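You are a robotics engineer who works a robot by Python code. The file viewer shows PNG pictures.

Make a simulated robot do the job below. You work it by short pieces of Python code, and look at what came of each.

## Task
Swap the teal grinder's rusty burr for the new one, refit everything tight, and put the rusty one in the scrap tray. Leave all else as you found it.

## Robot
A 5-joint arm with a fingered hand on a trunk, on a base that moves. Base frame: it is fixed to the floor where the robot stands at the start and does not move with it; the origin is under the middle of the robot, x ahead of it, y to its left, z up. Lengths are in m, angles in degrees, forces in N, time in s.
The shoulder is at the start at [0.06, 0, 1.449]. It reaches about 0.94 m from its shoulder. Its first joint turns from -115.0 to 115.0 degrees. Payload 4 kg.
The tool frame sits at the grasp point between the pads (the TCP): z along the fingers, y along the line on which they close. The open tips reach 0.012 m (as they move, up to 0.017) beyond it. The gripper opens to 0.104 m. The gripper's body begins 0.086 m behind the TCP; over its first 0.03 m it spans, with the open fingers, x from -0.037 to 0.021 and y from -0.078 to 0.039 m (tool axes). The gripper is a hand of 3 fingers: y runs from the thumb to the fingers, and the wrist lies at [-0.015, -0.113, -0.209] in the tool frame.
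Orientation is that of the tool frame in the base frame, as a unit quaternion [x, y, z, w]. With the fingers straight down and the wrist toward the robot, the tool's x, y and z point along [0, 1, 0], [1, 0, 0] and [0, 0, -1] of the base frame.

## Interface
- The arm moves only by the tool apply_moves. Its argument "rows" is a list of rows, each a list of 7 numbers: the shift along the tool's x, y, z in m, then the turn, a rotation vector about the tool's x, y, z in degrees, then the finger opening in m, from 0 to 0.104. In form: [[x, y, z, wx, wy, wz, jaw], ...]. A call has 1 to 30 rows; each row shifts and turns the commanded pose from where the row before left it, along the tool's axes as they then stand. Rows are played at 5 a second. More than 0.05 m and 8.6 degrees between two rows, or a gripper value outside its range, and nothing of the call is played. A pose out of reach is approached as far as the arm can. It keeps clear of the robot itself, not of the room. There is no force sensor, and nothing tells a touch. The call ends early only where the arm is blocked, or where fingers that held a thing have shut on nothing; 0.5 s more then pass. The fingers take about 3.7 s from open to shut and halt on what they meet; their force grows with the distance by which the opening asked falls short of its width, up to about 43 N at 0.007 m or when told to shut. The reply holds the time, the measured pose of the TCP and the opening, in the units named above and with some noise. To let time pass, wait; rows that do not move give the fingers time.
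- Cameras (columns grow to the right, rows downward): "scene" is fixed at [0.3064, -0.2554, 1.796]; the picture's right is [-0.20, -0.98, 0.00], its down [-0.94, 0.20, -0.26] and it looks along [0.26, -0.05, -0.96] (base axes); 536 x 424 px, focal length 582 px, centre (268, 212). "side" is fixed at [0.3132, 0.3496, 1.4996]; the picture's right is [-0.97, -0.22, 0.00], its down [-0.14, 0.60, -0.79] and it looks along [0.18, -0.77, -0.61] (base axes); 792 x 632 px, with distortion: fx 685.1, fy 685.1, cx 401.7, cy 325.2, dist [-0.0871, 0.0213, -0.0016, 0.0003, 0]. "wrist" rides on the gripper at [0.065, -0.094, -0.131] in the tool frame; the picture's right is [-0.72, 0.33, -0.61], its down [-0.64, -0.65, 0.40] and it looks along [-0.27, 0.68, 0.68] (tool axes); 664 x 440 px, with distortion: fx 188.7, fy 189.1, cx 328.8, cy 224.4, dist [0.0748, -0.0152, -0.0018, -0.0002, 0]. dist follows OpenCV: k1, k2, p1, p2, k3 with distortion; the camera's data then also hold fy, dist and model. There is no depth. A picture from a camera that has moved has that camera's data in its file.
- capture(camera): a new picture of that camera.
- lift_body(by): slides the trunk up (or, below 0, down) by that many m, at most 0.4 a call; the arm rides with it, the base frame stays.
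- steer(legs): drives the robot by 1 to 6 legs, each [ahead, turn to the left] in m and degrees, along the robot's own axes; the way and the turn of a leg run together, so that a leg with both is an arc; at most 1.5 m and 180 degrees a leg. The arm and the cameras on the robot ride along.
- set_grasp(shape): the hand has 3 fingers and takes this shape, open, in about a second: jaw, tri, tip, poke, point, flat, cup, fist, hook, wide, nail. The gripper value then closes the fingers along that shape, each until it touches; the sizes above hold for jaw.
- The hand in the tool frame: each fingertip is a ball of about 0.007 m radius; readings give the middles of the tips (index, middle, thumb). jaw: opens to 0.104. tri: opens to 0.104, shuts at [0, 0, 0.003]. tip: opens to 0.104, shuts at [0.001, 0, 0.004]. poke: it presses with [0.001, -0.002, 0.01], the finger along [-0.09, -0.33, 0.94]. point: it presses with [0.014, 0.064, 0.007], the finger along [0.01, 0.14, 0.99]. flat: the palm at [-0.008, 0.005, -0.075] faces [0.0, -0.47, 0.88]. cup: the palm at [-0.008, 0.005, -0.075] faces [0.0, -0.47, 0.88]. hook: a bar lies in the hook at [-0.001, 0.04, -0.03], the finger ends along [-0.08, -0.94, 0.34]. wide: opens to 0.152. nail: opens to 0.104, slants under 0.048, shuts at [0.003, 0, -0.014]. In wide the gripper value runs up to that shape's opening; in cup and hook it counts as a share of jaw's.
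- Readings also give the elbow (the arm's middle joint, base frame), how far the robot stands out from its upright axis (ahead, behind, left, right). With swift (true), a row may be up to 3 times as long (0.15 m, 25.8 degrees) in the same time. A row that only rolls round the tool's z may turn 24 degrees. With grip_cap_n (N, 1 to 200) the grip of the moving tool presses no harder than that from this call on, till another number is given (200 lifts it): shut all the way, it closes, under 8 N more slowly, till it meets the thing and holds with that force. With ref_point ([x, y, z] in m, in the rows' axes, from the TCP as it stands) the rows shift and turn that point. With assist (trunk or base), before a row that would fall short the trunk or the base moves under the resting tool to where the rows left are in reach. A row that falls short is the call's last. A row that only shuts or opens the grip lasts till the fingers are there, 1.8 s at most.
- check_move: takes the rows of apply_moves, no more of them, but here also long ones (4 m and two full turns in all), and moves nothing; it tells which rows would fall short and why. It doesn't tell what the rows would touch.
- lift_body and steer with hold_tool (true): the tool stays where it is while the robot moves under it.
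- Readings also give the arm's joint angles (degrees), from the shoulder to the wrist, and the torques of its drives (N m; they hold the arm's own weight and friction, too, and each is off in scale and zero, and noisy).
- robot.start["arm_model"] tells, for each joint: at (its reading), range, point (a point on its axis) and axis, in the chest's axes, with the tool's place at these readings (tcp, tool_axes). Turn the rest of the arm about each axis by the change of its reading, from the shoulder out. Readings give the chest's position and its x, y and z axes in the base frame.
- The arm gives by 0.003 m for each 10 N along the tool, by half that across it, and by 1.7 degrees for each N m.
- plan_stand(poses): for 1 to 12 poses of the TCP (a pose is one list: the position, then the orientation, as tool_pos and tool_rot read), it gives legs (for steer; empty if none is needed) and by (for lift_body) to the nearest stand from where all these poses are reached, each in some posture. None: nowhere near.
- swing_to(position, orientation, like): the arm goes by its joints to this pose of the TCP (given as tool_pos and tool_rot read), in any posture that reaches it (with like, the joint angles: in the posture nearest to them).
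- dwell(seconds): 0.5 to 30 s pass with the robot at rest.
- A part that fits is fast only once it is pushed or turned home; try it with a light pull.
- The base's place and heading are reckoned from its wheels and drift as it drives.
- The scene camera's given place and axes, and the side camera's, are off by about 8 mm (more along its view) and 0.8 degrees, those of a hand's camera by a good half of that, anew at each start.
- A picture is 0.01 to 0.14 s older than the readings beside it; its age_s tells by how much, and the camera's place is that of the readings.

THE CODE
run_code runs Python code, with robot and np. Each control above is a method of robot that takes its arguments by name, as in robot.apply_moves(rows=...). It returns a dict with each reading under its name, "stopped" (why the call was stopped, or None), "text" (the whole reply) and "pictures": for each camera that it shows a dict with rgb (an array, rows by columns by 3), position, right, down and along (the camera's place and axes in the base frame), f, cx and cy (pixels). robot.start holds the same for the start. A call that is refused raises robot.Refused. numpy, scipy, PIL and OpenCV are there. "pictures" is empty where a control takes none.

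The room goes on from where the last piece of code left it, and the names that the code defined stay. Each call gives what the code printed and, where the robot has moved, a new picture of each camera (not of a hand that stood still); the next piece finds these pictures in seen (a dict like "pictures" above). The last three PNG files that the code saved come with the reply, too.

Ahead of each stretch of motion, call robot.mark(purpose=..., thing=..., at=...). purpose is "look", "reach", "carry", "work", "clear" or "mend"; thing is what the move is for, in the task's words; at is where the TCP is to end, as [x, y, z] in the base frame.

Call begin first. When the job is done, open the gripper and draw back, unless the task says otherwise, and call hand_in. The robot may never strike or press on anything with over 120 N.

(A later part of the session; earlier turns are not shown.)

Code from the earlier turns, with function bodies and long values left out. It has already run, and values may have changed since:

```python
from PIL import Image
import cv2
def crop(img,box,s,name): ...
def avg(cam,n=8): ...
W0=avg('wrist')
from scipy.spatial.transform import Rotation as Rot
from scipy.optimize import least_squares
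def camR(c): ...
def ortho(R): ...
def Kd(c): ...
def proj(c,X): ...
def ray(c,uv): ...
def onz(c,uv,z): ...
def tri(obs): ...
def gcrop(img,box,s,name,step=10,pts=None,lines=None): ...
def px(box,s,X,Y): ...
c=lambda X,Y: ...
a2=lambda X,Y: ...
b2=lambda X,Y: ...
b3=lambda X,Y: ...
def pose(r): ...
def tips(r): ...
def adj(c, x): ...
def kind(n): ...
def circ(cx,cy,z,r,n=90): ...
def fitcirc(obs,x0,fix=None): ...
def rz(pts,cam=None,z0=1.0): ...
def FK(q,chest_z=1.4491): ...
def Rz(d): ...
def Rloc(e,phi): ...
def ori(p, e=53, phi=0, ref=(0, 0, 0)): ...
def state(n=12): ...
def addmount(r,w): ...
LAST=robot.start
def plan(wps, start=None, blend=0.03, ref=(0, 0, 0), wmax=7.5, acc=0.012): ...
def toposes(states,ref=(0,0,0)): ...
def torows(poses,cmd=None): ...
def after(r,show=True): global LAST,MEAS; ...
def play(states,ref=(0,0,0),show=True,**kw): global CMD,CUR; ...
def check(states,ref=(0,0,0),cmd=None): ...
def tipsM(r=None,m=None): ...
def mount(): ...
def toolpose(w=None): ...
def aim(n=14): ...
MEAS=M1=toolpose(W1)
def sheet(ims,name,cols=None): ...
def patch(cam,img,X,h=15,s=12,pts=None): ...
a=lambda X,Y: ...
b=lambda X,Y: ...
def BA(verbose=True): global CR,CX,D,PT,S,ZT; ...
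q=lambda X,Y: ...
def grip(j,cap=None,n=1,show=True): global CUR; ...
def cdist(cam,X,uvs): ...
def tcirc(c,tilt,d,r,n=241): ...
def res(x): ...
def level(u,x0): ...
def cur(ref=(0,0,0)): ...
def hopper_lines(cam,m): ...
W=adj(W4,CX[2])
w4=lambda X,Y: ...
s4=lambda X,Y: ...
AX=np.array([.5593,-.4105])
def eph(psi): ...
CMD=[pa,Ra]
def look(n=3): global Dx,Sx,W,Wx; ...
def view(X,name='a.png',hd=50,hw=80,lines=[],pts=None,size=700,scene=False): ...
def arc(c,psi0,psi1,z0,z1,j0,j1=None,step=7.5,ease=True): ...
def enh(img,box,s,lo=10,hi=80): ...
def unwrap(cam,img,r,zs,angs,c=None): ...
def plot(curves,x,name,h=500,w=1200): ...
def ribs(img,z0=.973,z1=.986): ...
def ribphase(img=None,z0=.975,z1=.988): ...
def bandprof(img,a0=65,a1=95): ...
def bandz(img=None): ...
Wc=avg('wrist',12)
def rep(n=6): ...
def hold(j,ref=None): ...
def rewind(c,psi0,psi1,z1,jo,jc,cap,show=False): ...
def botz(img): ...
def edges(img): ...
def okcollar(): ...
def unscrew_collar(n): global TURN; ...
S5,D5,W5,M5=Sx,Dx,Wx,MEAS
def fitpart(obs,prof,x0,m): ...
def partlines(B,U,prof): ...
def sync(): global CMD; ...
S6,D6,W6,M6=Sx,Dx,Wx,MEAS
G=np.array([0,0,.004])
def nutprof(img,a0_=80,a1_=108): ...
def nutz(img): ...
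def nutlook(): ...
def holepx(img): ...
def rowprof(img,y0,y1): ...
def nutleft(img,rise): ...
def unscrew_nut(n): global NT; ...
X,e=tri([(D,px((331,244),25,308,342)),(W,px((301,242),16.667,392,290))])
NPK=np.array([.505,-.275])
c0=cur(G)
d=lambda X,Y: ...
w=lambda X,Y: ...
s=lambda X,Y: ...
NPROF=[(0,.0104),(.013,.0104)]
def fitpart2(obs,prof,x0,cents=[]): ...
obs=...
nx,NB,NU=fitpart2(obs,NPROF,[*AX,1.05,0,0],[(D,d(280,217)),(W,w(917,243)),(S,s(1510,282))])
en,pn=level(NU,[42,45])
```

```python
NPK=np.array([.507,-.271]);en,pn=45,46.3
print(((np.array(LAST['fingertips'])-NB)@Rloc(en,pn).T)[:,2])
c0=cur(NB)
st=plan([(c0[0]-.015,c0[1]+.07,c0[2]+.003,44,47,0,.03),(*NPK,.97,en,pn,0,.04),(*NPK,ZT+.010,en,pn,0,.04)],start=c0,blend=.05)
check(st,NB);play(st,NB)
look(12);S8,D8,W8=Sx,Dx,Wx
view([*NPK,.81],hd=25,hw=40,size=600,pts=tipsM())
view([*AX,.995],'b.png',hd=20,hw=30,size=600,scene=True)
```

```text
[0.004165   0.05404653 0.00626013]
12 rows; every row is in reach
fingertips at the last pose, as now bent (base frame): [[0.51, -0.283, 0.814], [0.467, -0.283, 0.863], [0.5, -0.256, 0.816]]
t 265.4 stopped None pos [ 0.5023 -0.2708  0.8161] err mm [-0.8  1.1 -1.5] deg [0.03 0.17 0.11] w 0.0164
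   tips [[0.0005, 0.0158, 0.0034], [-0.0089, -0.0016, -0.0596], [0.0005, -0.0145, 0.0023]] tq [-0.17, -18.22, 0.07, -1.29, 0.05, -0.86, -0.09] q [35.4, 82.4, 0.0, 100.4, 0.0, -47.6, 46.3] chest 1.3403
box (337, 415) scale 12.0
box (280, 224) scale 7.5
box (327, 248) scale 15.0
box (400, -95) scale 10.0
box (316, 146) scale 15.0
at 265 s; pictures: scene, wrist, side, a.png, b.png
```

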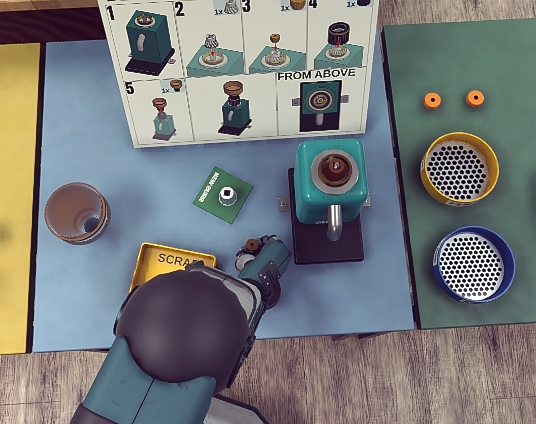

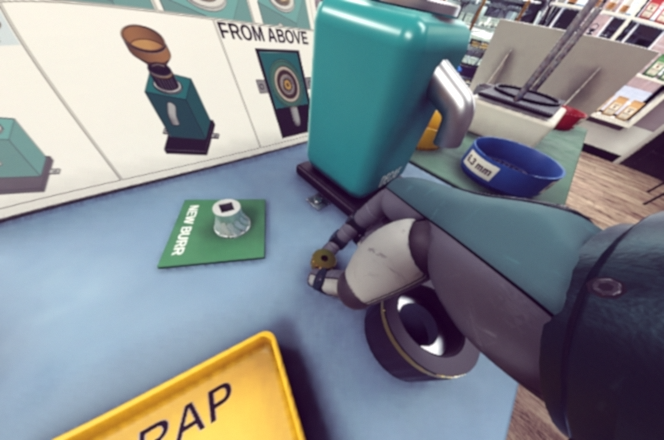

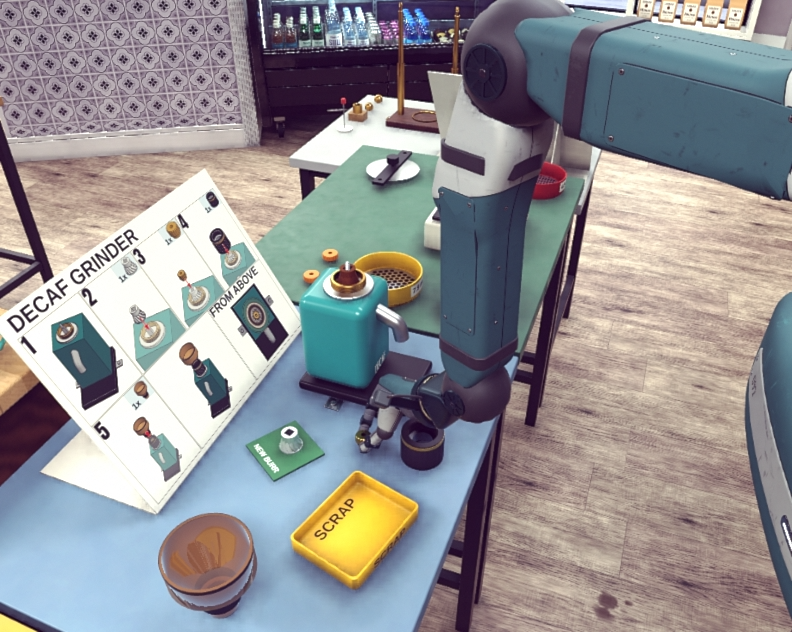

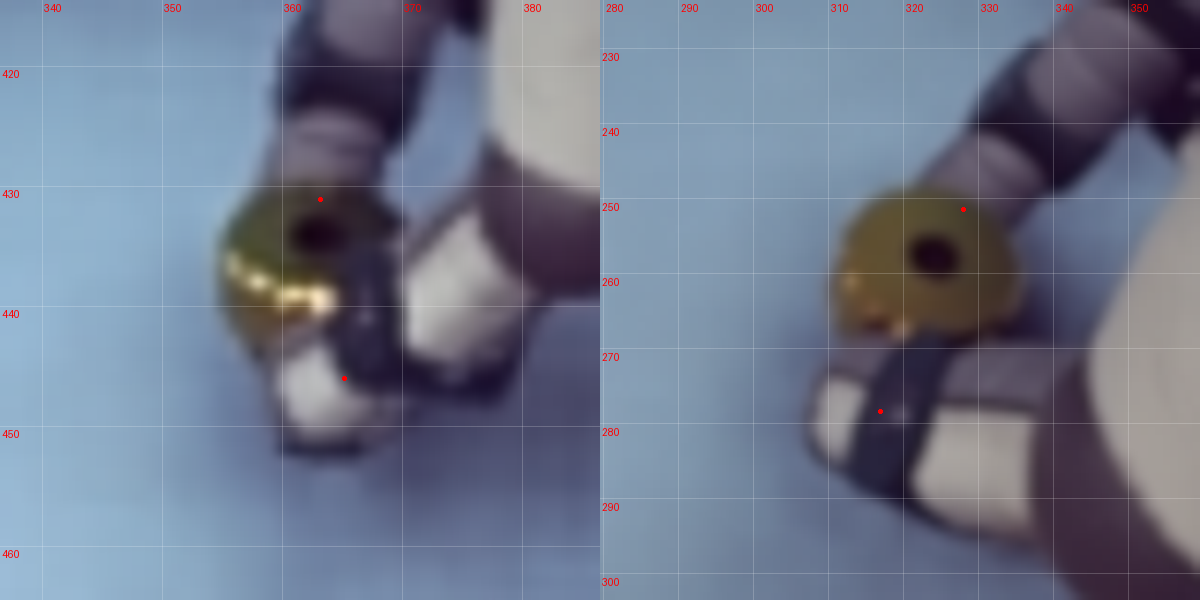

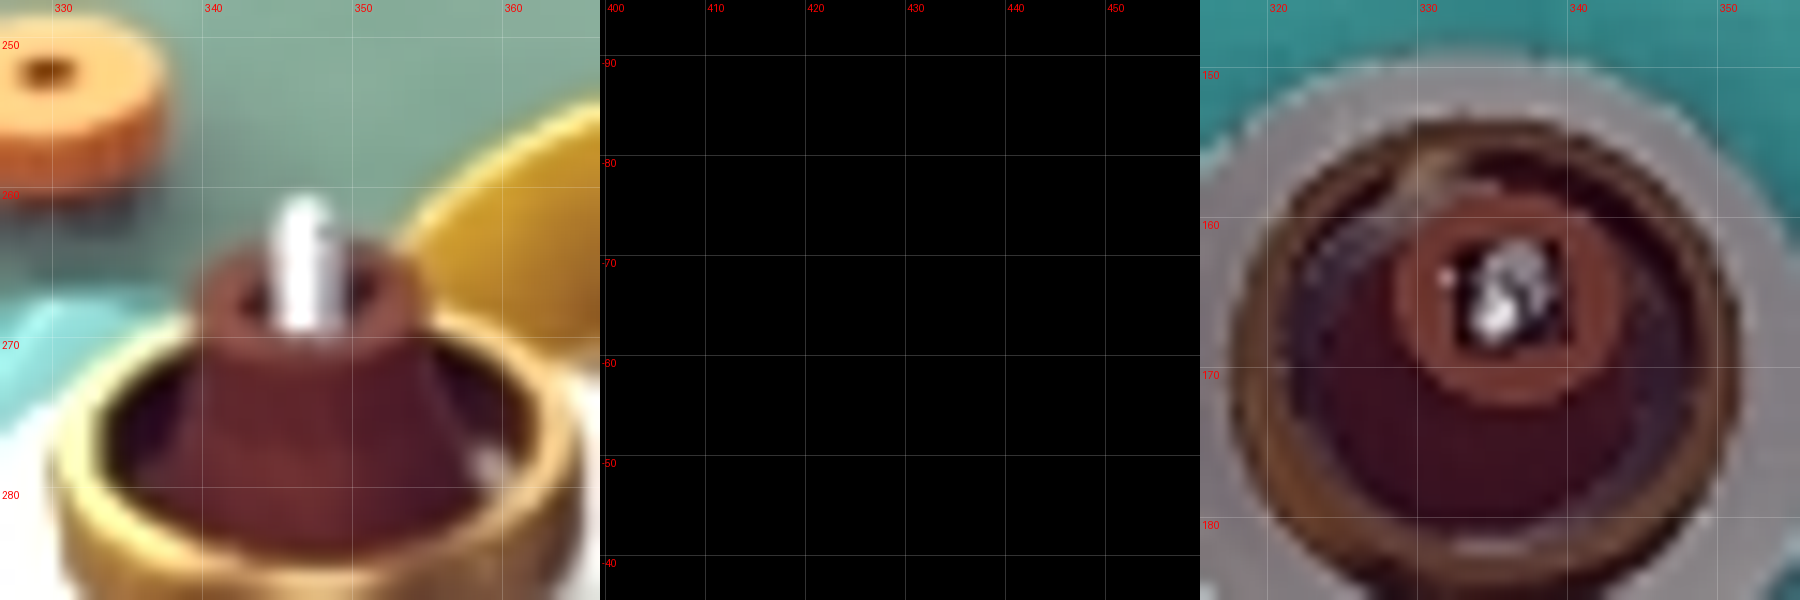

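```python
print(tipsM())
play(plan([(*NPK,ZT+.003,en,pn,0,.003)],start=cur(NB)),NB);print(tipsM())
robot.mark(purpose='clear',thing="the burr's nut",at=[*map(float,NPK),.87])
grip(.034)
look(6);view([*NPK,.81],hd=20,hw=35,size=600,pts=tipsM(),scene=True)
```

```text
[[ 0.50956012 -0.28491977  0.81286885]
 [ 0.46649655 -0.28350285  0.86290525]
 [ 0.49903577 -0.25655975  0.81492974]]
t 266.1 stopped None pos [ 0.5035 -0.2711  0.8112] err mm [0.4 0.8 0.5] deg [-0.05  0.07  0.21] w 0.0167
   tips [[0.0018, 0.0138, 0.0035], [-0.0089, -0.0016, -0.0596], [0.0015, -0.0139, 0.0025]] tq [-0.38, -15.3, 0.04, -0.94, 0.05, -0.16, -0.18] q [35.4, 83.2, 0.0, 99.6, 0.0, -47.7, 46.3] chest 1.3406
[[ 0.51123309 -0.28297284  0.80861374]
 [ 0.46763988 -0.28382787  0.85793068]
 [ 0.50131778 -0.25714162  0.81029138]]
t 267.4 stopped None pos [ 0.5024 -0.2708  0.8129] err mm [-0.8  1.1  2.2] deg [-0.14 -0.11  0.14] w 0.0346
   tips [[-0.0002, 0.024, 0.0036], [-0.009, -0.0035, -0.0481], [0.0003, -0.0251, 0.0026]] tq [0.92, -15.01, 0.04, -0.75, 0.05, 0.12, -0.23] q [35.3, 83.2, 0.0, 99.7, 0.0, -48.0, 46.2] chest 1.3406
box (342, 420) scale 15.0
box (286, 227) scale 8.571428571428571
box (232, 225) scale 15.0
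at 267 s; pictures: scene, wrist, side, a.png
```

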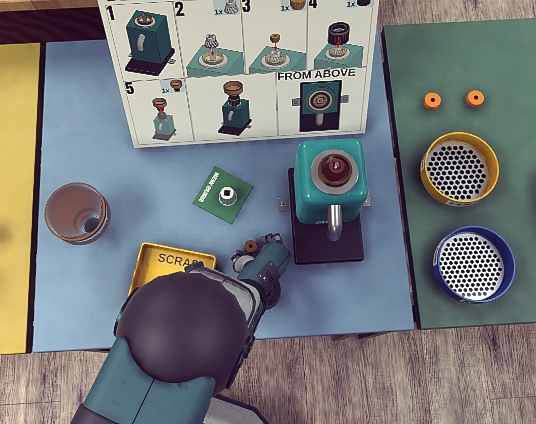

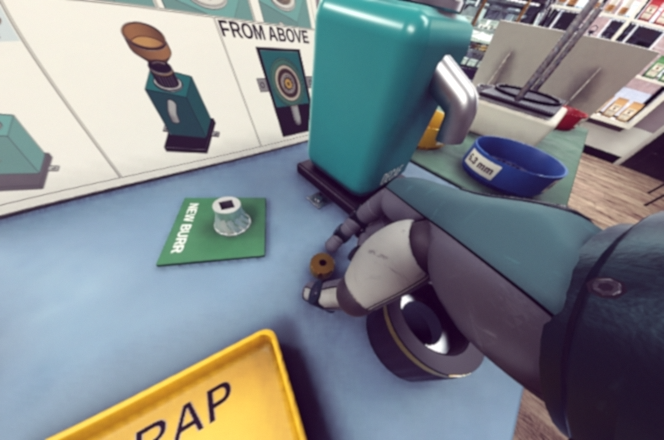

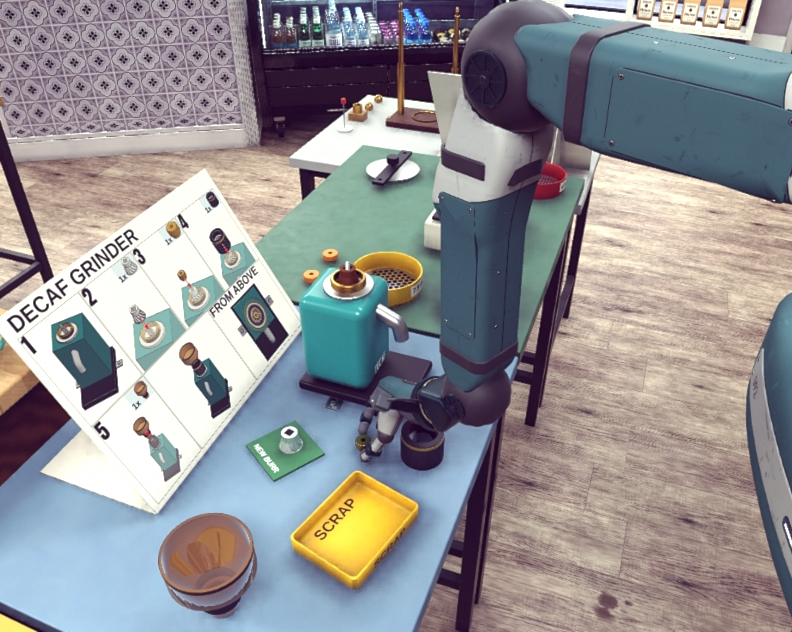

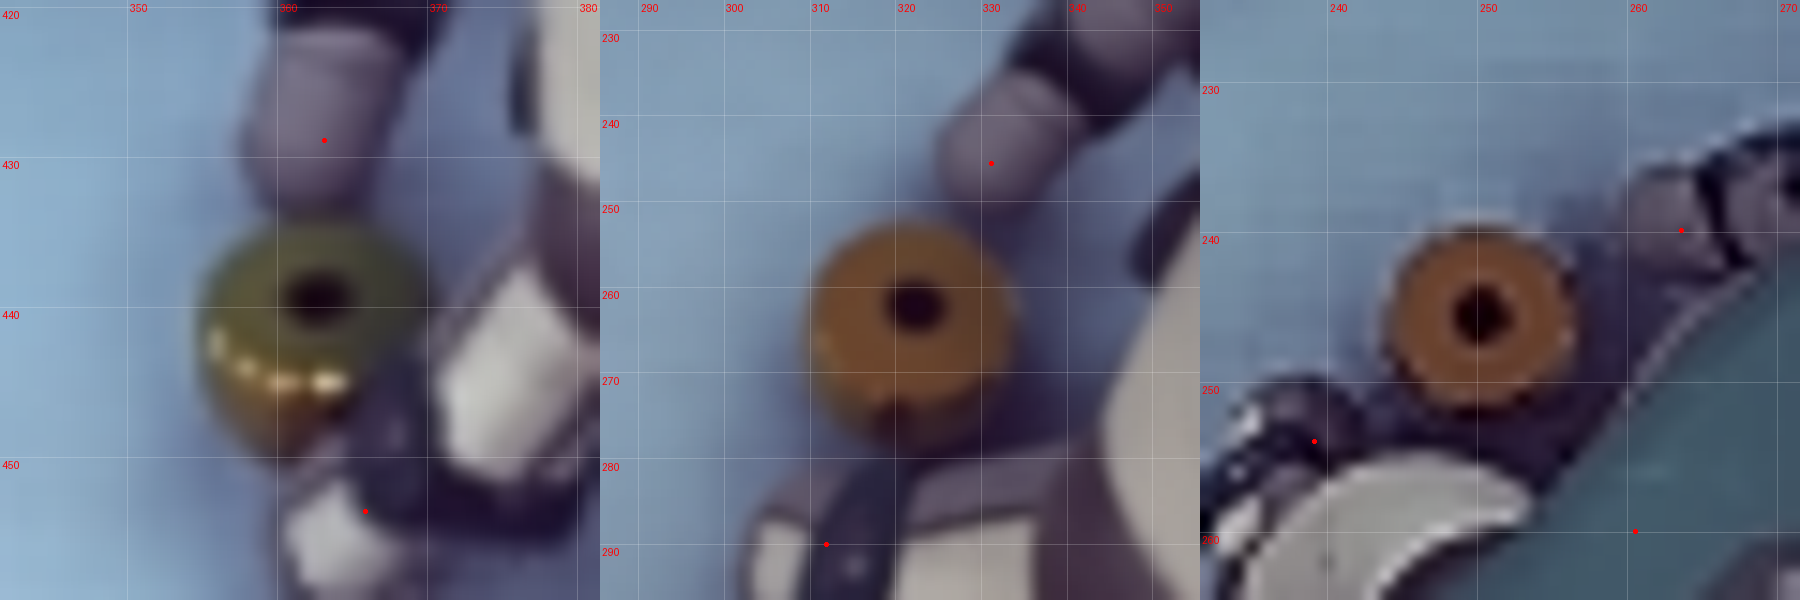

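```python
NUTPOS,e=tri([(D,px((342,420),15,318,299)),(S,px((232,225),15,281,315))]);print('nut',NUTPOS,e)
S9,D9,W9=Sx,Dx,Wx
def topview(cam,img,c,h=.016,n=400):
    g=np.linspace(h,-h,n);X,Y=np.meshgrid(g,g,indexing='ij')
    U=proj(cam,np.c_[c[0]+X.ravel(),c[1]+Y.ravel(),np.full(n*n,c[2])]).astype(np.float32)
    return cv2.remap(img['rgb'],U[:,0].reshape(n,n),U[:,1].reshape(n,n),cv2.INTER_CUBIC)
def fitsquare(cam,img,c,rmax=.0085,ch=None,mask=None,a0=-12):
    u=proj(cam,c)[0].round().astype(int)
    uv=np.array([(x,y) for x in range(u[0]-25,u[0]+26) for y in range(u[1]-25,u[1]+26) if 0<=x<img['rgb'].shape[1] and 0<=y<img['rgb'].shape[0]],float)
    cs=np.array(c)+np.array([[1,1,0],[1,-1,0],[-1,-1,0],[-1,1,0]])*.008
    H=cv2.getPerspectiveTransform(proj(cam,cs).astype(np.float32),((cs-c)[:,:2]*1000).astype(np.float32))
    Pm=cv2.perspectiveTransform(uv[None],H)[0];Hi=np.linalg.inv(H)
    I=img['rgb'].astype(float);I=I.mean(2) if ch is None else I[...,ch];v=I[uv[:,1].astype(int),uv[:,0].astype(int)]
    m=np.hypot(*Pm.T)<rmax*1000;x=np.array([0,0,a0,5,v[m].min(),v[m].max(),.6])
    from scipy.special import ndtr
    for it in range(3):
        m=np.hypot(*(Pm-x[:2]).T)<rmax*1000
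        if mask is not None: m&=mask(uv)
        def res(x):
            t=np.radians(x[2]+45+90*np.arange(4));cn=cv2.perspectiveTransform((x[:2]+x[3]*2**.5*np.c_[np.cos(t),np.sin(t)])[None],Hi)[0]
            ins=1
            for k in range(4):
                e=cn[(k+1)%4]-cn[k];n_=np.array([-e[1],e[0]])/np.linalg.norm(e);n_*=np.sign(n_@(cn.mean(0)-cn[k]))
                ins=ins*ndtr((uv[m]-cn[k])@n_/x[6])
            return x[5]+(x[4]-x[5])*ins-v[m]
        o=least_squares(res,x);x=o.x
    return x.round(2),round(np.std(o.fun),1)
BT=PT['burr_top']
views=[('S',S,S8),('D',D,D8)]+[(n,adj(w_,CX[2]),w_) for n,w_ in [('W5',W5),('W6',W6),('W8',W8),('W9',W9),('Wc',Wc),('W0',W0)]]
for n,c_,i_ in views: print(n,*fitsquare(c_,i_,BT))
OT=np.r_[AX,.9975]
sheet([Image.fromarray(topview(c_,i_,X)) for c_,i_,X in [(S,S8,BT),(D,D8,BT),(adj(W5,CX[2]),W5,BT),(adj(Wc,CX[2]),Wc,BT),(S,S8,OT),(D,D8,OT)]],'a.png',4)
b1,b2,b3=[onz(S,uv,ZT+.01) for uv in [(294.5,263.5),(363,259.5),(288,168)]];print(np.degrees(np.arctan2(*(b3-b1)[1::-1])),np.degrees(np.arctan2(*(b1-b2)[1::-1]))-90)
```

```text
nut [ 0.50565372 -0.26807616  0.81447194] [array([-0., -0.]), array([0., 0.])]
S [ 2.000e-01  2.000e-01 -1.888e+01  5.170e+00  2.519e+01  2.425e+02
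  2.800e-01] 15.1
D [ 2.1000e-01  1.0000e-01 -1.9690e+01  4.9900e+00  5.2180e+01  2.5887e+02
  5.2000e-01] 5.6
W5 [ -1.55   0.33 -19.41   5.    29.17 251.5    0.88] 6.2
W6 [ 1.2000e-01 -3.1000e-01 -1.9480e+01  5.0900e+00  5.3940e+01  2.1071e+02
  8.2000e-01] 5.9
W8 [ -0.28  -0.68 -19.83   5.11  47.   210.52   0.83] 6.3
W9 [ -0.53  -1.32 -19.95   5.11  48.98 211.67   0.82] 5.7
Wc [  0.89   0.49 -20.12   5.11  36.94 251.62   0.87] 5.8
W0 [-3.7000e-01  8.0000e-02 -1.9080e+01  5.0800e+00  5.4790e+01  2.2257e+02
  8.6000e-01] 10.0
-8.484055441681917 -8.221263555614954
at 267 s; pictures: a.png
```

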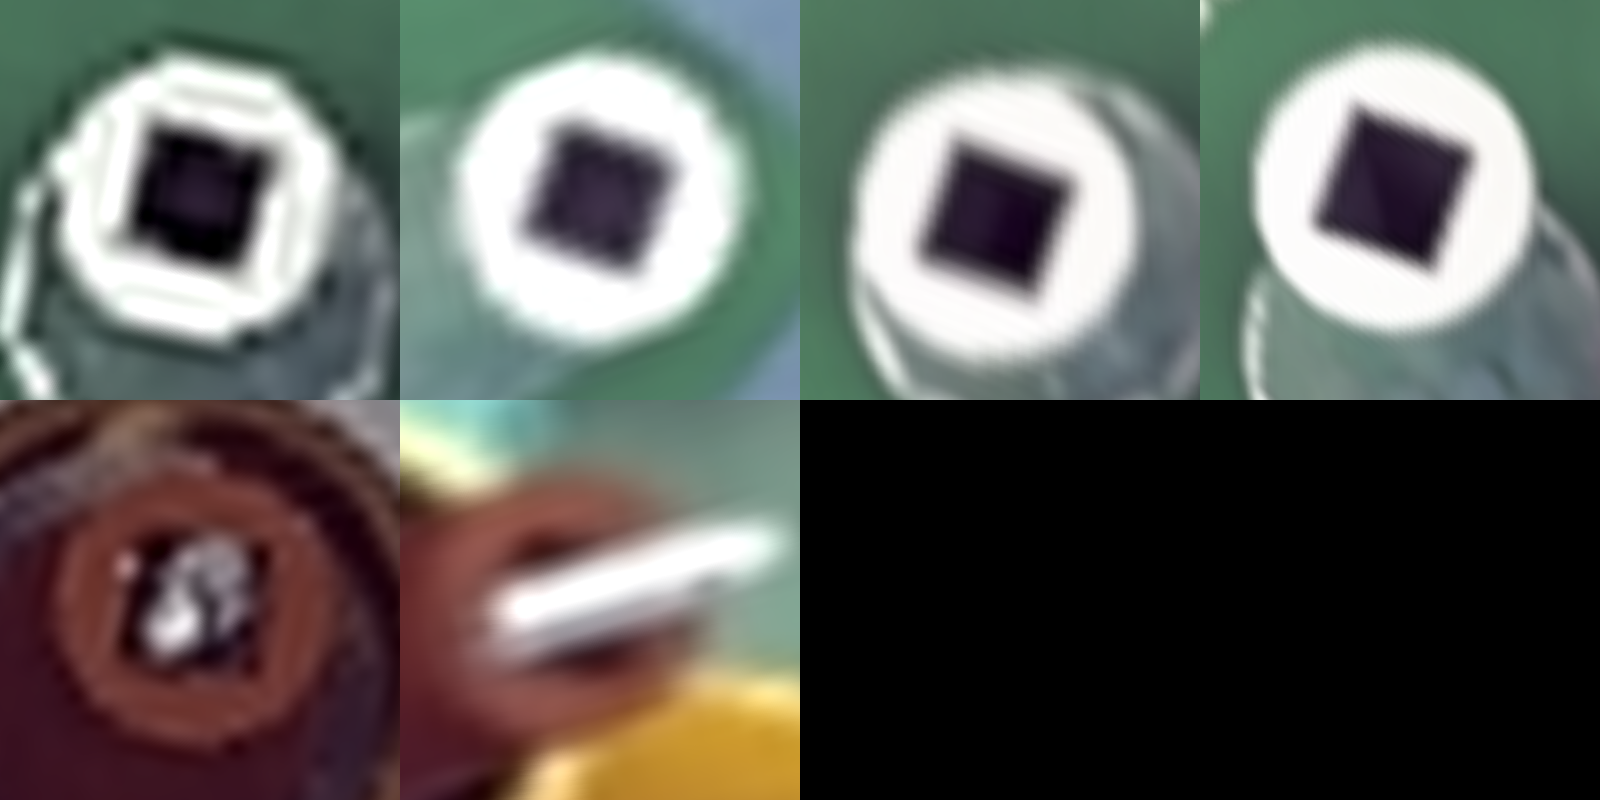

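```python
sync()
G=np.array([0.0003,-.0005,.0035])
def ephb(psi): e,p=eph(psi);return e-2,p
c0=cur(G);ZB=.9915
robot.mark(purpose='reach',thing="the rusty burr",at=[*map(float,AX),ZB+.003])
st=plan([(c0[0],c0[1],.87,c0[3],c0[4],.036,.035),(.525,-.285,1.04,50,5,.038,.04),(*AX,1.05,*ephb(24),.038,.03),(*AX,1.015,*ephb(24),.038,.015),(*AX,ZB,*ephb(24),.036,.01)],start=c0,blend=.05)
check(st,G);play(st,G)
look(10);S10,D10,W10,M10,CMD10=Sx,Dx,Wx,MEAS,list(CMD)
view([*AX,.99],hd=25,hw=35,size=800,pts=tipsM(),lines=[circ(*AX,.9975,.011),circ(*AX,.98,.025)])
```

```text
aim drift mm [-0.2  1.1 -0.7] [0.07 0.05 0.29]
18 rows; every row is in reach
fingertips at the last pose, as now bent (base frame): [[0.583, -0.417, 0.992], [0.558, -0.4, 1.043], [0.535, -0.404, 0.991]]
t 271.4 stopped None pos [ 0.5585 -0.4104  0.9926] err mm [-1.4 -0.7 -2.3] deg [-0.07 -0.01  0.05] w 0.0353
   tips [[0.0001, 0.0254, 0.0038], [-0.0087, -0.0028, -0.0467], [-0.0006, -0.0264, 0.0032]] tq [-0.71, -19.84, 0.07, -5.34, 0.04, -0.78, -0.02] q [39.0, 58.6, 0.0, 92.7, 0.0, -14.5, -30.7] chest 1.3416
box (323, 246) scale 16.0
box (288, 228) scale 11.428571428571429
at 271 s; pictures: scene, wrist, side, a.png
```

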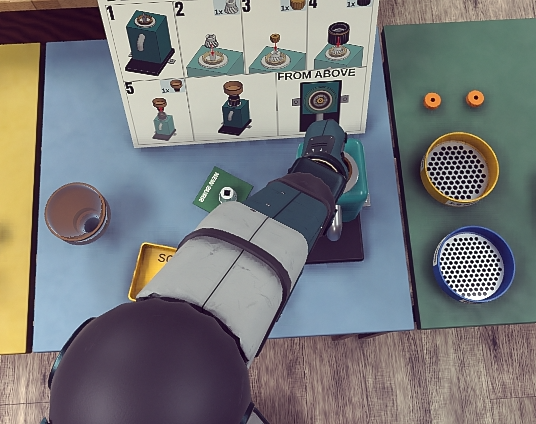

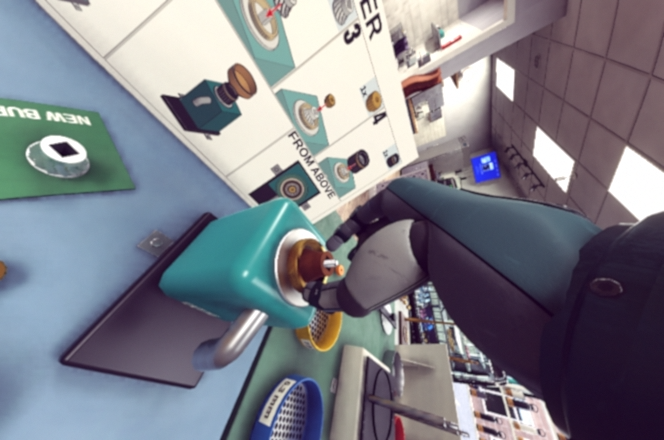

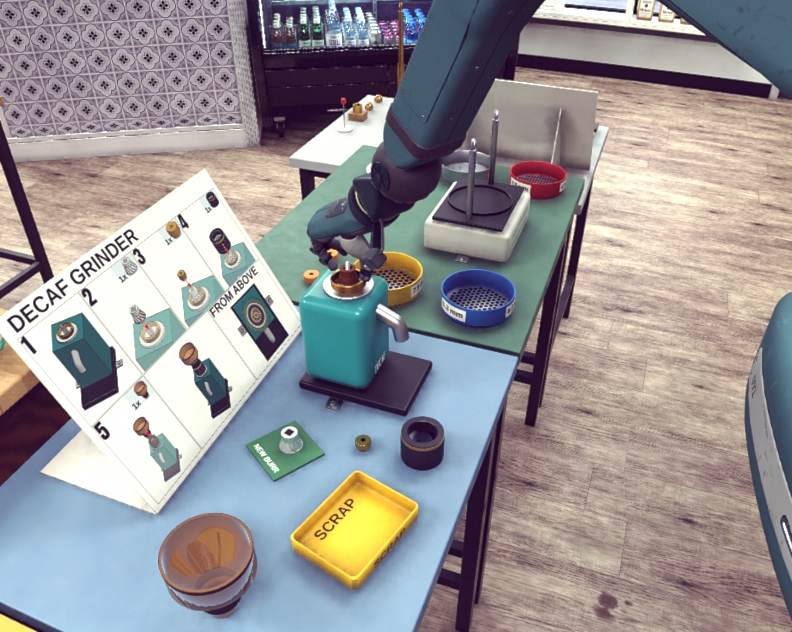

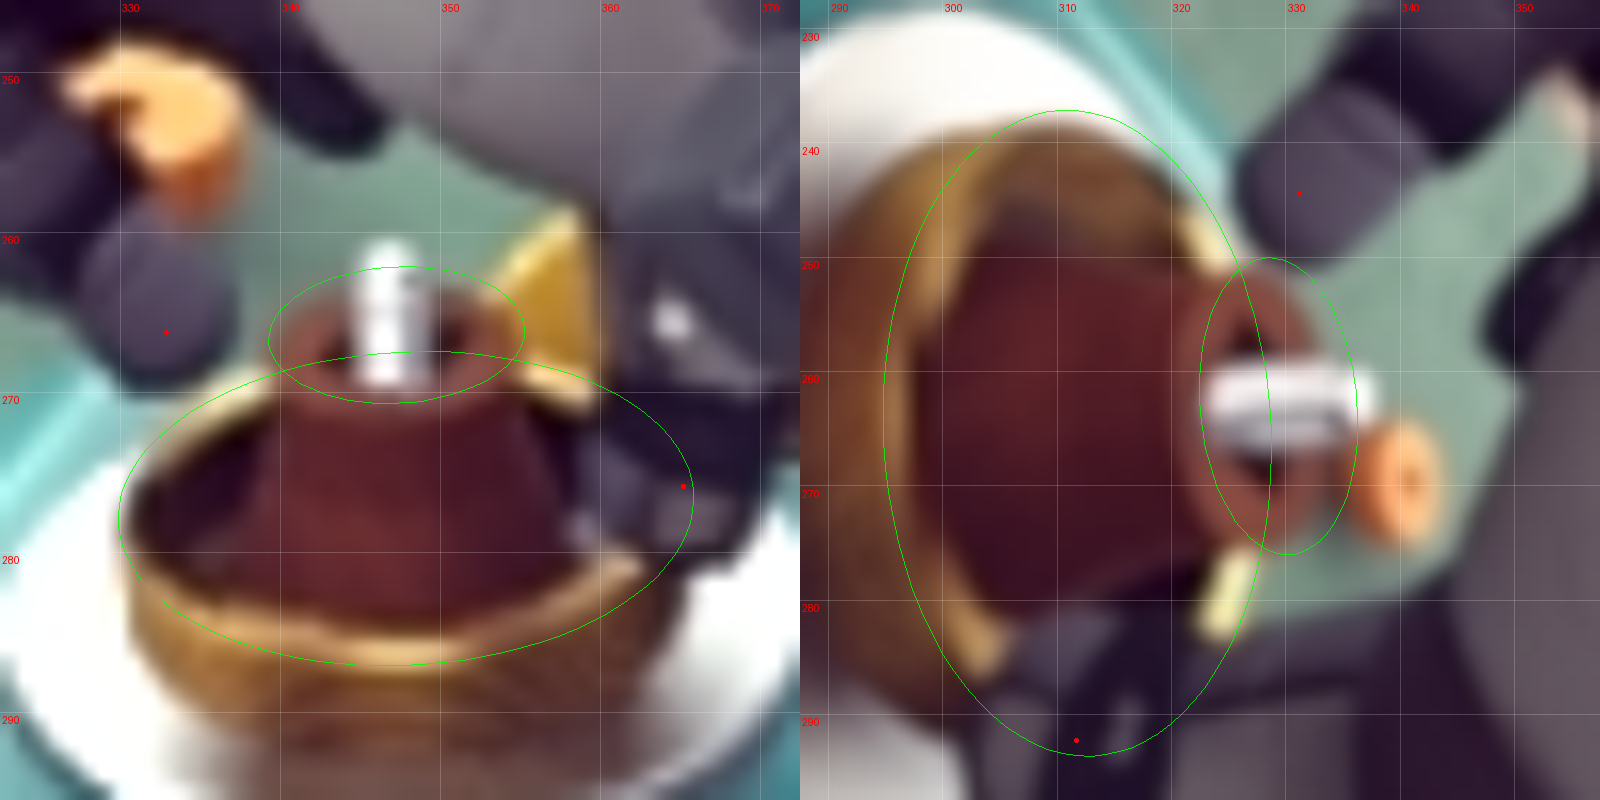

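```python
grip(0,18)
look(8);S11,D11,W11=Sx,Dx,Wx
view([*AX,.99],'b.png',hd=25,hw=35,size=600,pts=tipsM(),lines=[circ(*AX,.9957,.011)])
TRAY=np.mean([PT['tray%d'%i] for i in (1,2,3,4)],0)
robot.mark(purpose='carry',thing="the rusty burr",at=[float(TRAY[0]),float(TRAY[1]),.83])
play(plan([(*AX,ZB+.008,*ephb(24),0,.003)],start=cur(G)),G)
look(4);view([*AX,.99],hd=25,hw=35,size=600,pts=tipsM(),lines=[circ(*AX,.9957,.011)])
```

```text
t 272.9 stopped None pos [ 0.5585 -0.4106  0.993 ] err mm [-1.4 -0.9 -1.9] deg [-0.09 -0.06  0.04] w 0.0167
   tips [[0.0019, 0.0149, 0.0042], [-0.0083, -0.0033, -0.0522], [0.0002, -0.0149, 0.0025]] tq [-1.01, -18.36, 0.09, -4.87, 0.06, -0.5, 0.04] q [39.0, 58.6, 0.0, 92.7, 0.0, -14.5, -30.7] chest 1.3416
box (323, 246) scale 12.0
box (287, 228) scale 8.571428571428571
t 273.9 stopped None pos [ 0.5605 -0.4103  1.0002] err mm [ 0.6 -0.6 -2.7] deg [-0.01  0.08  0.16] w 0.0164
   tips [[0.0019, 0.0149, 0.0042], [-0.0081, -0.0025, -0.0584], [0.0002, -0.0149, 0.0025]] tq [-1.89, -20.42, 0.09, -5.49, 0.02, -0.63, 0.02] q [38.9, 57.7, 0.0, 93.0, 0.0, -13.8, -30.7] chest 1.3416
box (323, 246) scale 12.0
box (280, 231) scale 8.571428571428571
at 274 s; pictures: scene, wrist, side, b.png, a.png
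```

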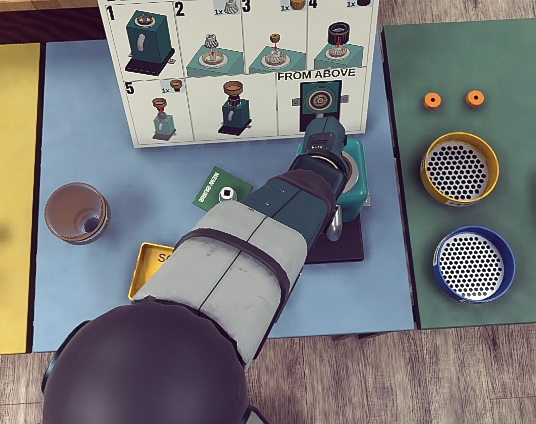

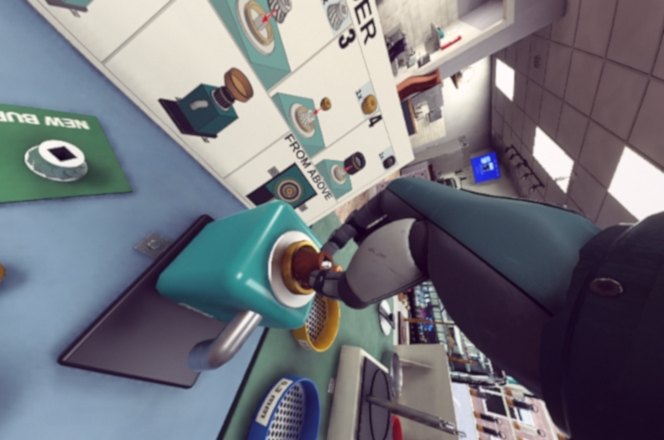

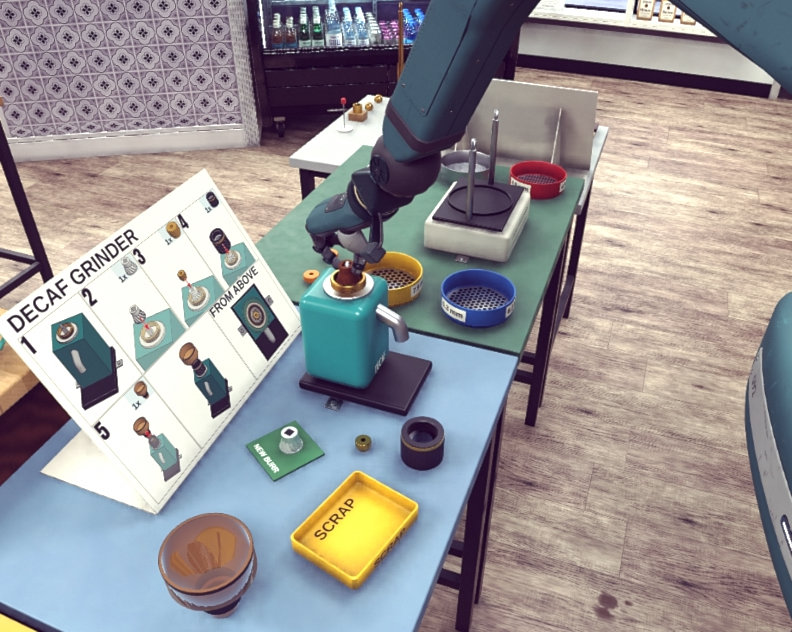

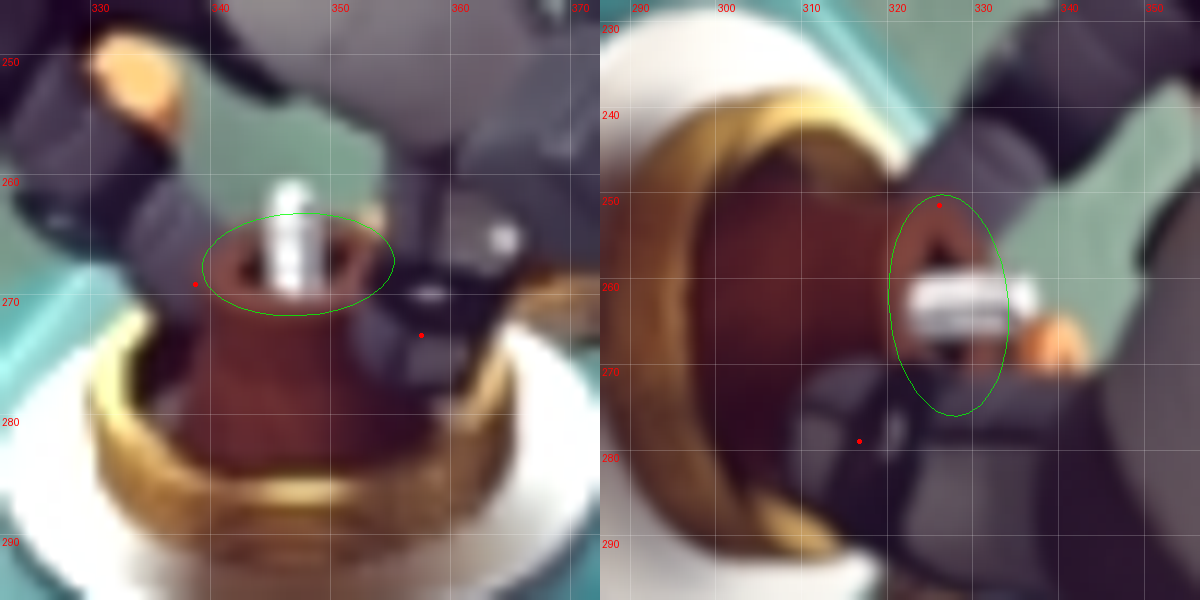

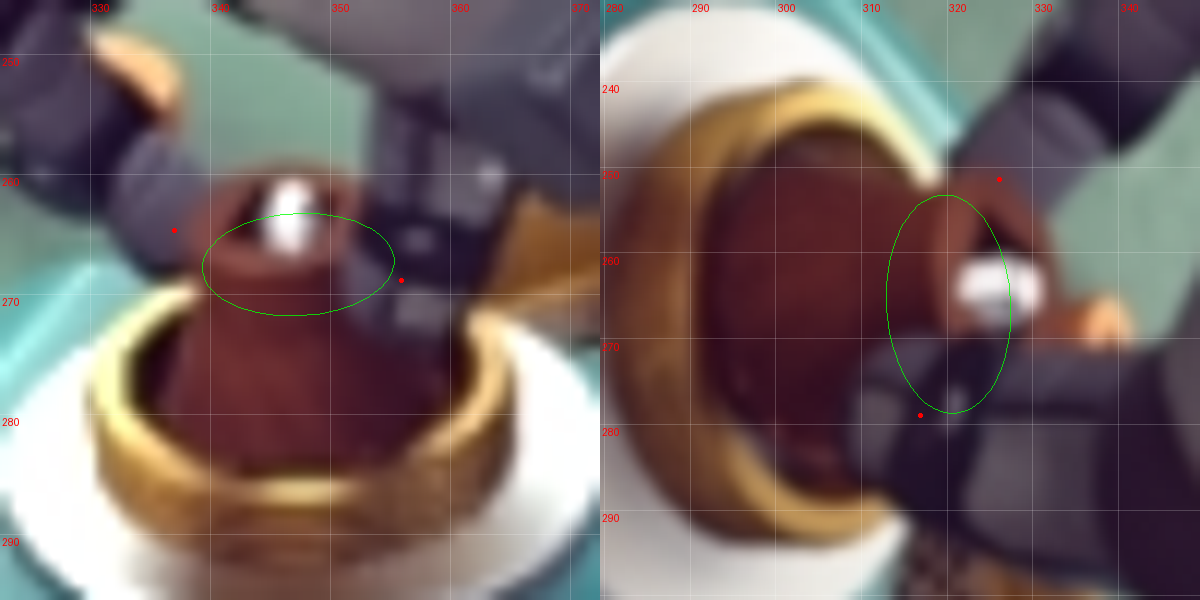

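```python
E24=ephb(24)
st=plan([(*AX,ZB+.03,*E24,0,.008),(*AX,ZB+.062,*E24,0,.015,.015),(.51,-.22,1.0,*E24,0,.04),(*TRAY[:2],.89,*E24,0,.04,.03),(*TRAY[:2],.833,*E24,0,.02)],start=cur(G),blend=.05)
check(st,G);play(st,G)
look(14);S12,D12,W12=Sx,Dx,Wx
view([*TRAY[:2],.82],hd=35,hw=45,size=600,pts=tipsM())
view([*AX,.988],'b.png',hd=22,hw=30,size=650,scene=True)
```

```text
17 rows; every row is in reach
fingertips at the last pose, as now bent (base frame): [[0.492, -0.126, 0.832], [0.472, -0.116, 0.893], [0.463, -0.131, 0.833]]
t 277.8 stopped None pos [ 0.4754 -0.1272  0.8368] err mm [-2.   1.3  0.4] deg [ 0.06  0.06 -0.01] w 0.0162
   tips [[0.0019, 0.0149, 0.0042], [-0.0079, -0.0016, -0.0593], [0.0045, -0.0145, 0.0029]] tq [-0.78, -16.9, 0.13, 0.01, 0.04, -0.8, 0.0] q [16.4, 75.5, 0.0, 116.3, 0.0, -54.9, -30.4] chest 1.3416
box (321, 487) scale 8.571428571428571
box (267, 221) scale 6.666666666666667
box (326, 250) scale 14.772727272727273
box (510, 345) scale 10.833333333333334
box (314, 145) scale 14.772727272727273
at 278 s; pictures: scene, wrist, side, a.png, b.png
```

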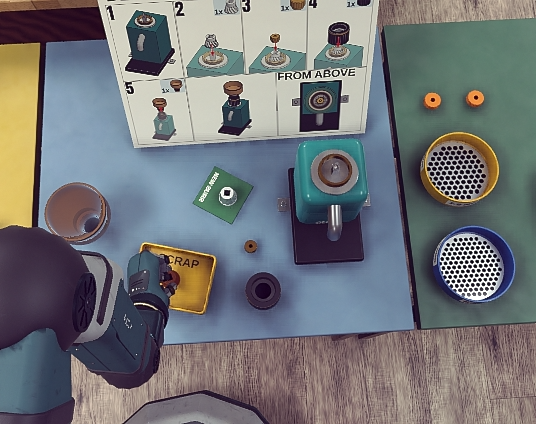

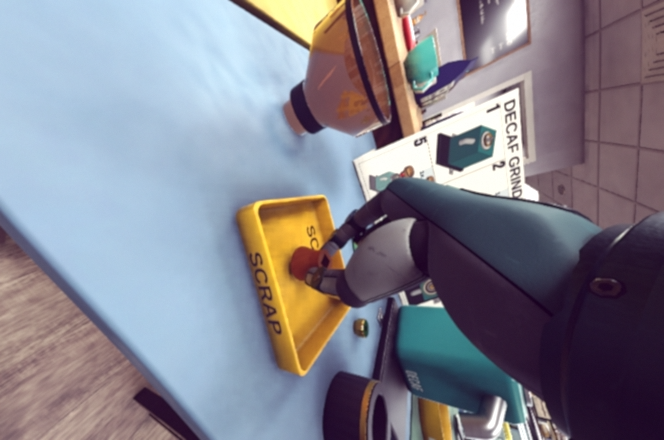

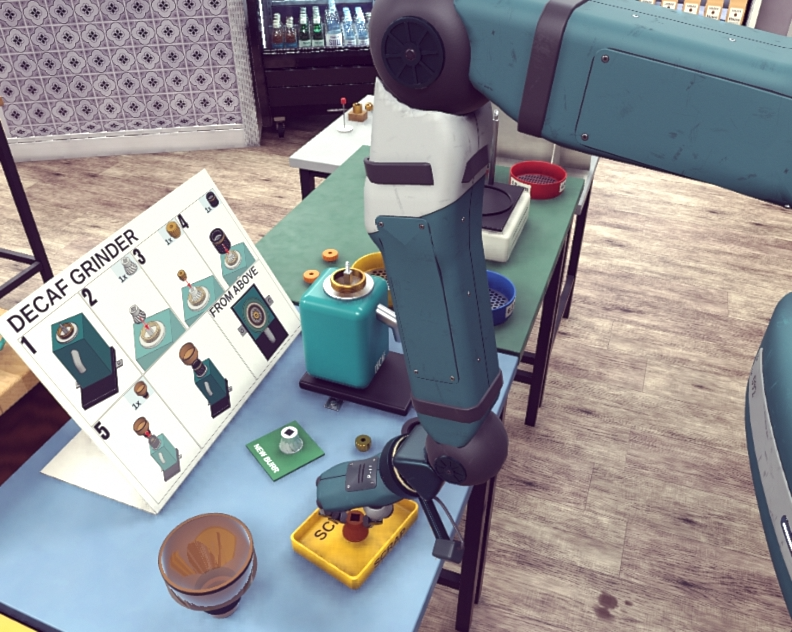

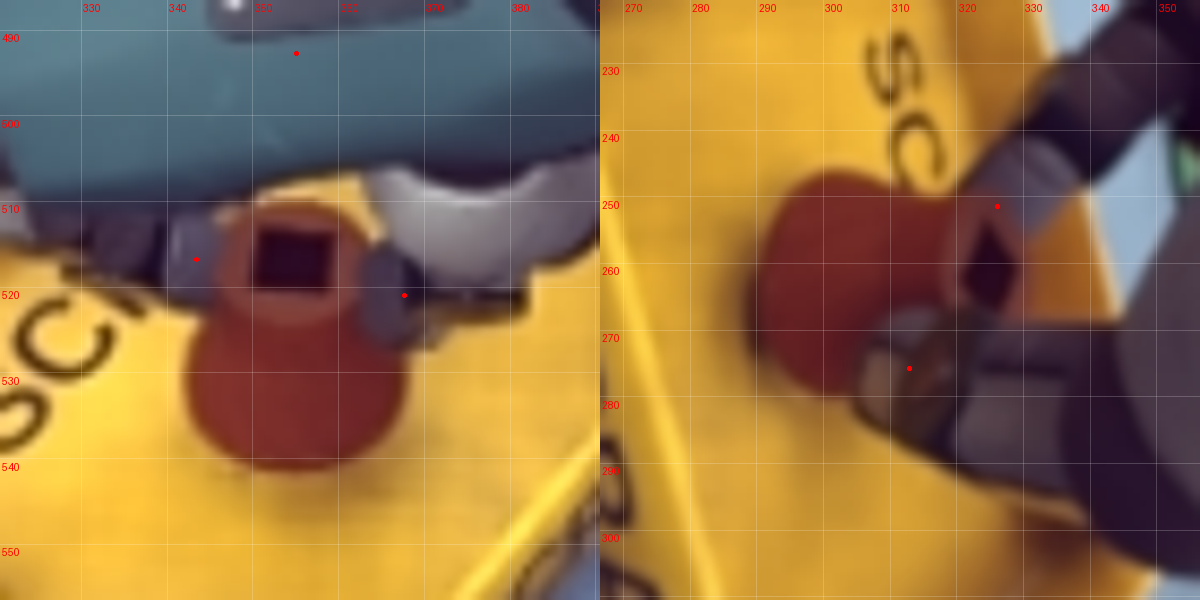

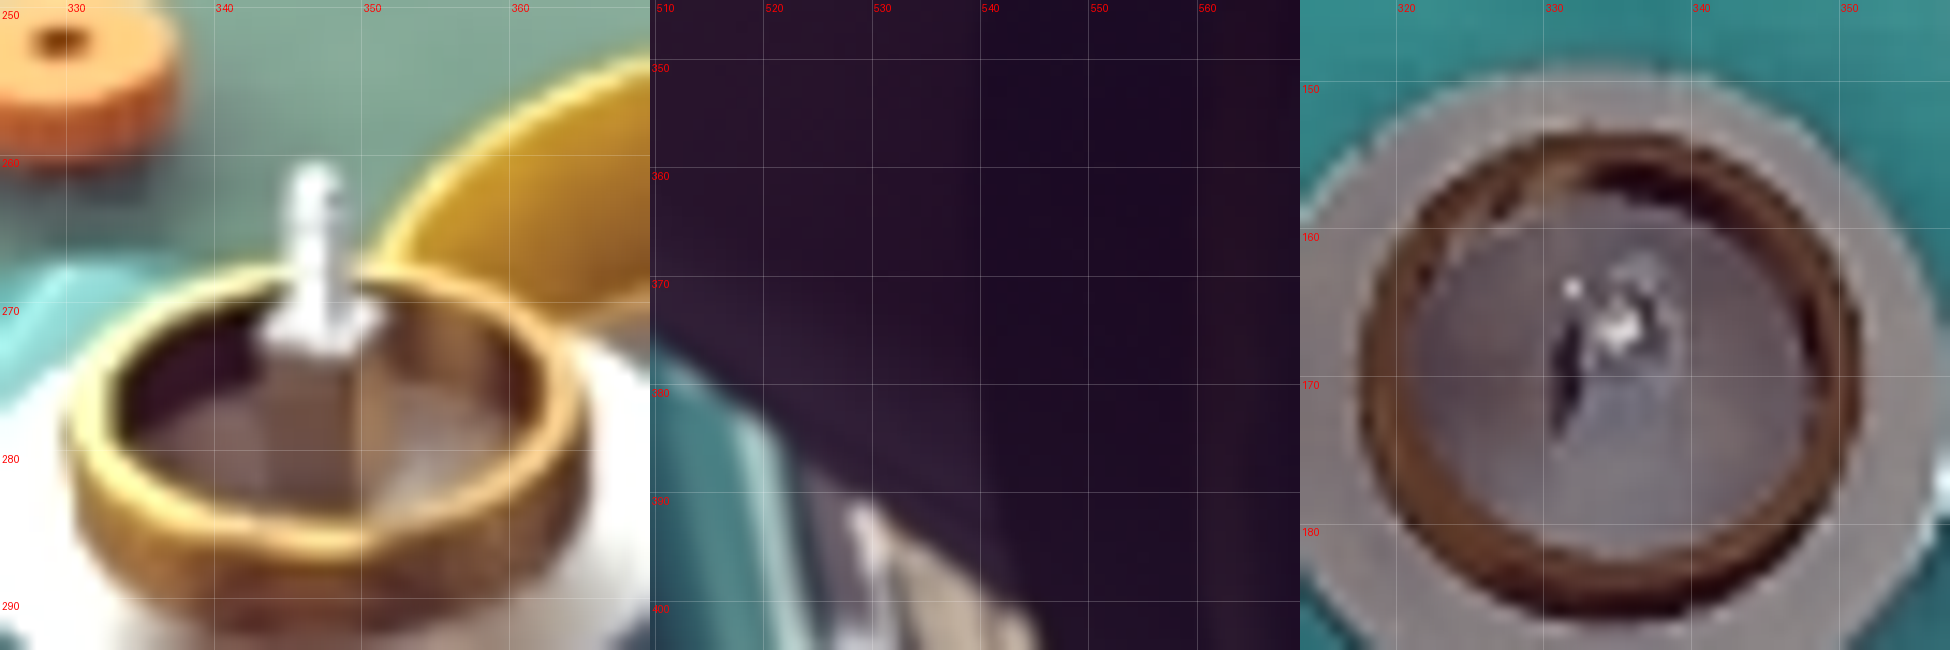

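```python
ot=onz(D,px((321,487),8.5714,294,261),.8375);print('old in hand',ot,fitsquare(D,D12,ot,rmax=.008,ch=0,a0=14))
play(plan([(*TRAY[:2],.825,*E24,0,.004)],start=cur(G)),G)
robot.mark(purpose='clear',thing="the rusty burr",at=[float(TRAY[0]),float(TRAY[1]),.87])
grip(.036)
def sq(c,h,ang):
    t=np.radians(ang+45+90*np.arange(5));return np.c_[c[0]+h*2**.5*np.cos(t),c[1]+h*2**.5*np.sin(t),np.full(5,c[2])]
u=D12['rgb'].astype(float)[275:281,338:358].mean(0);print(np.c_[np.arange(338,358),u].round(0).T)
for ang in (-3,-8.3,-13): print(ang,proj(D,sq([*AX,.982],.005,ang))[:4].round(1).tolist())
W10c=adj(W10,CX[2])
sheet([gcrop(D12['rgb'],(330,254,366,290),18,None,step=0,lines=[proj(D,sq([*AX,.9895],.005,-8.3))]),gcrop(S8['rgb'],(321,150,351,180),21.6,None,step=0,lines=[proj(S,sq([*AX,.9957],.0053,-8.3))]),gcrop(W10['rgb'],(310,246,346,282),18,None,step=0,lines=[proj(W10c,sq([*AX,.9957],.0053,-8.3))])],'a.png')
```

```text
old in hand [ 0.47583926 -0.12419032  0.8375    ] (array([ 1.7000e-01, -2.0000e-02,  7.6600e+00,  5.2700e+00,  4.4000e+01,
        1.2276e+02,  5.9000e-01]), np.float64(4.4))
t 278.5 stopped None pos [ 0.4769 -0.1276  0.8291] err mm [-0.5  1.   0.7] deg [ 0.16  0.04 -0.06] w 0.0162
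   tips [[0.0019, 0.0149, 0.0042], [-0.0079, -0.0016, -0.0593], [0.0028, -0.0153, 0.0024]] tq [-0.52, -16.26, 0.11, 0.02, 0.07, -0.66, -0.05] q [16.4, 76.7, 0.0, 115.0, 0.0, -54.8, -30.4] chest 1.3417
t 279.6 stopped None pos [ 0.4781 -0.1274  0.8281] err mm [ 0.7  1.2 -0.3] deg [ 0.15  0.1  -0.12] w 0.0356
   tips [[-0.0009, 0.0256, 0.0038], [-0.0074, -0.0041, -0.0494], [0.0007, -0.0262, 0.0032]] tq [-0.6, -16.54, 0.07, -0.24, 0.06, -0.71, -0.02] q [16.4, 76.9, 0.0, 114.9, 0.0, -54.9, -30.4] chest 1.3416
[[338. 339. 340. 341. 342. 343. 344. 345. 346. 347. 348. 349. 350. 351.
  352. 353. 354. 355. 356. 357.]
 [ 81.  90.  97. 101. 103. 107. 110. 111. 110. 111. 109. 108. 149. 151.
  141. 136. 137. 140. 142. 139.]
 [ 52.  61.  69.  74.  76.  80.  82.  82.  81.  81.  78.  75. 114. 115.
  109. 107. 110. 111. 111. 107.]
 [ 59.  65.  72.  76.  77.  77.  75.  72.  71.  70.  66.  56.  87.  87.
   87.  92.  97.  96.  94.  89.]]
-3 [[343.2, 277.3], [350.1, 278.3], [352.4, 274.5], [345.6, 273.5]]
-8.3 [[343.0, 277.0], [349.6, 278.4], [352.6, 274.7], [346.0, 273.4]]
-13 [[342.9, 276.8], [349.2, 278.5], [352.7, 274.9], [346.4, 273.3]]
at 280 s; pictures: scene, wrist, side, a.png
```

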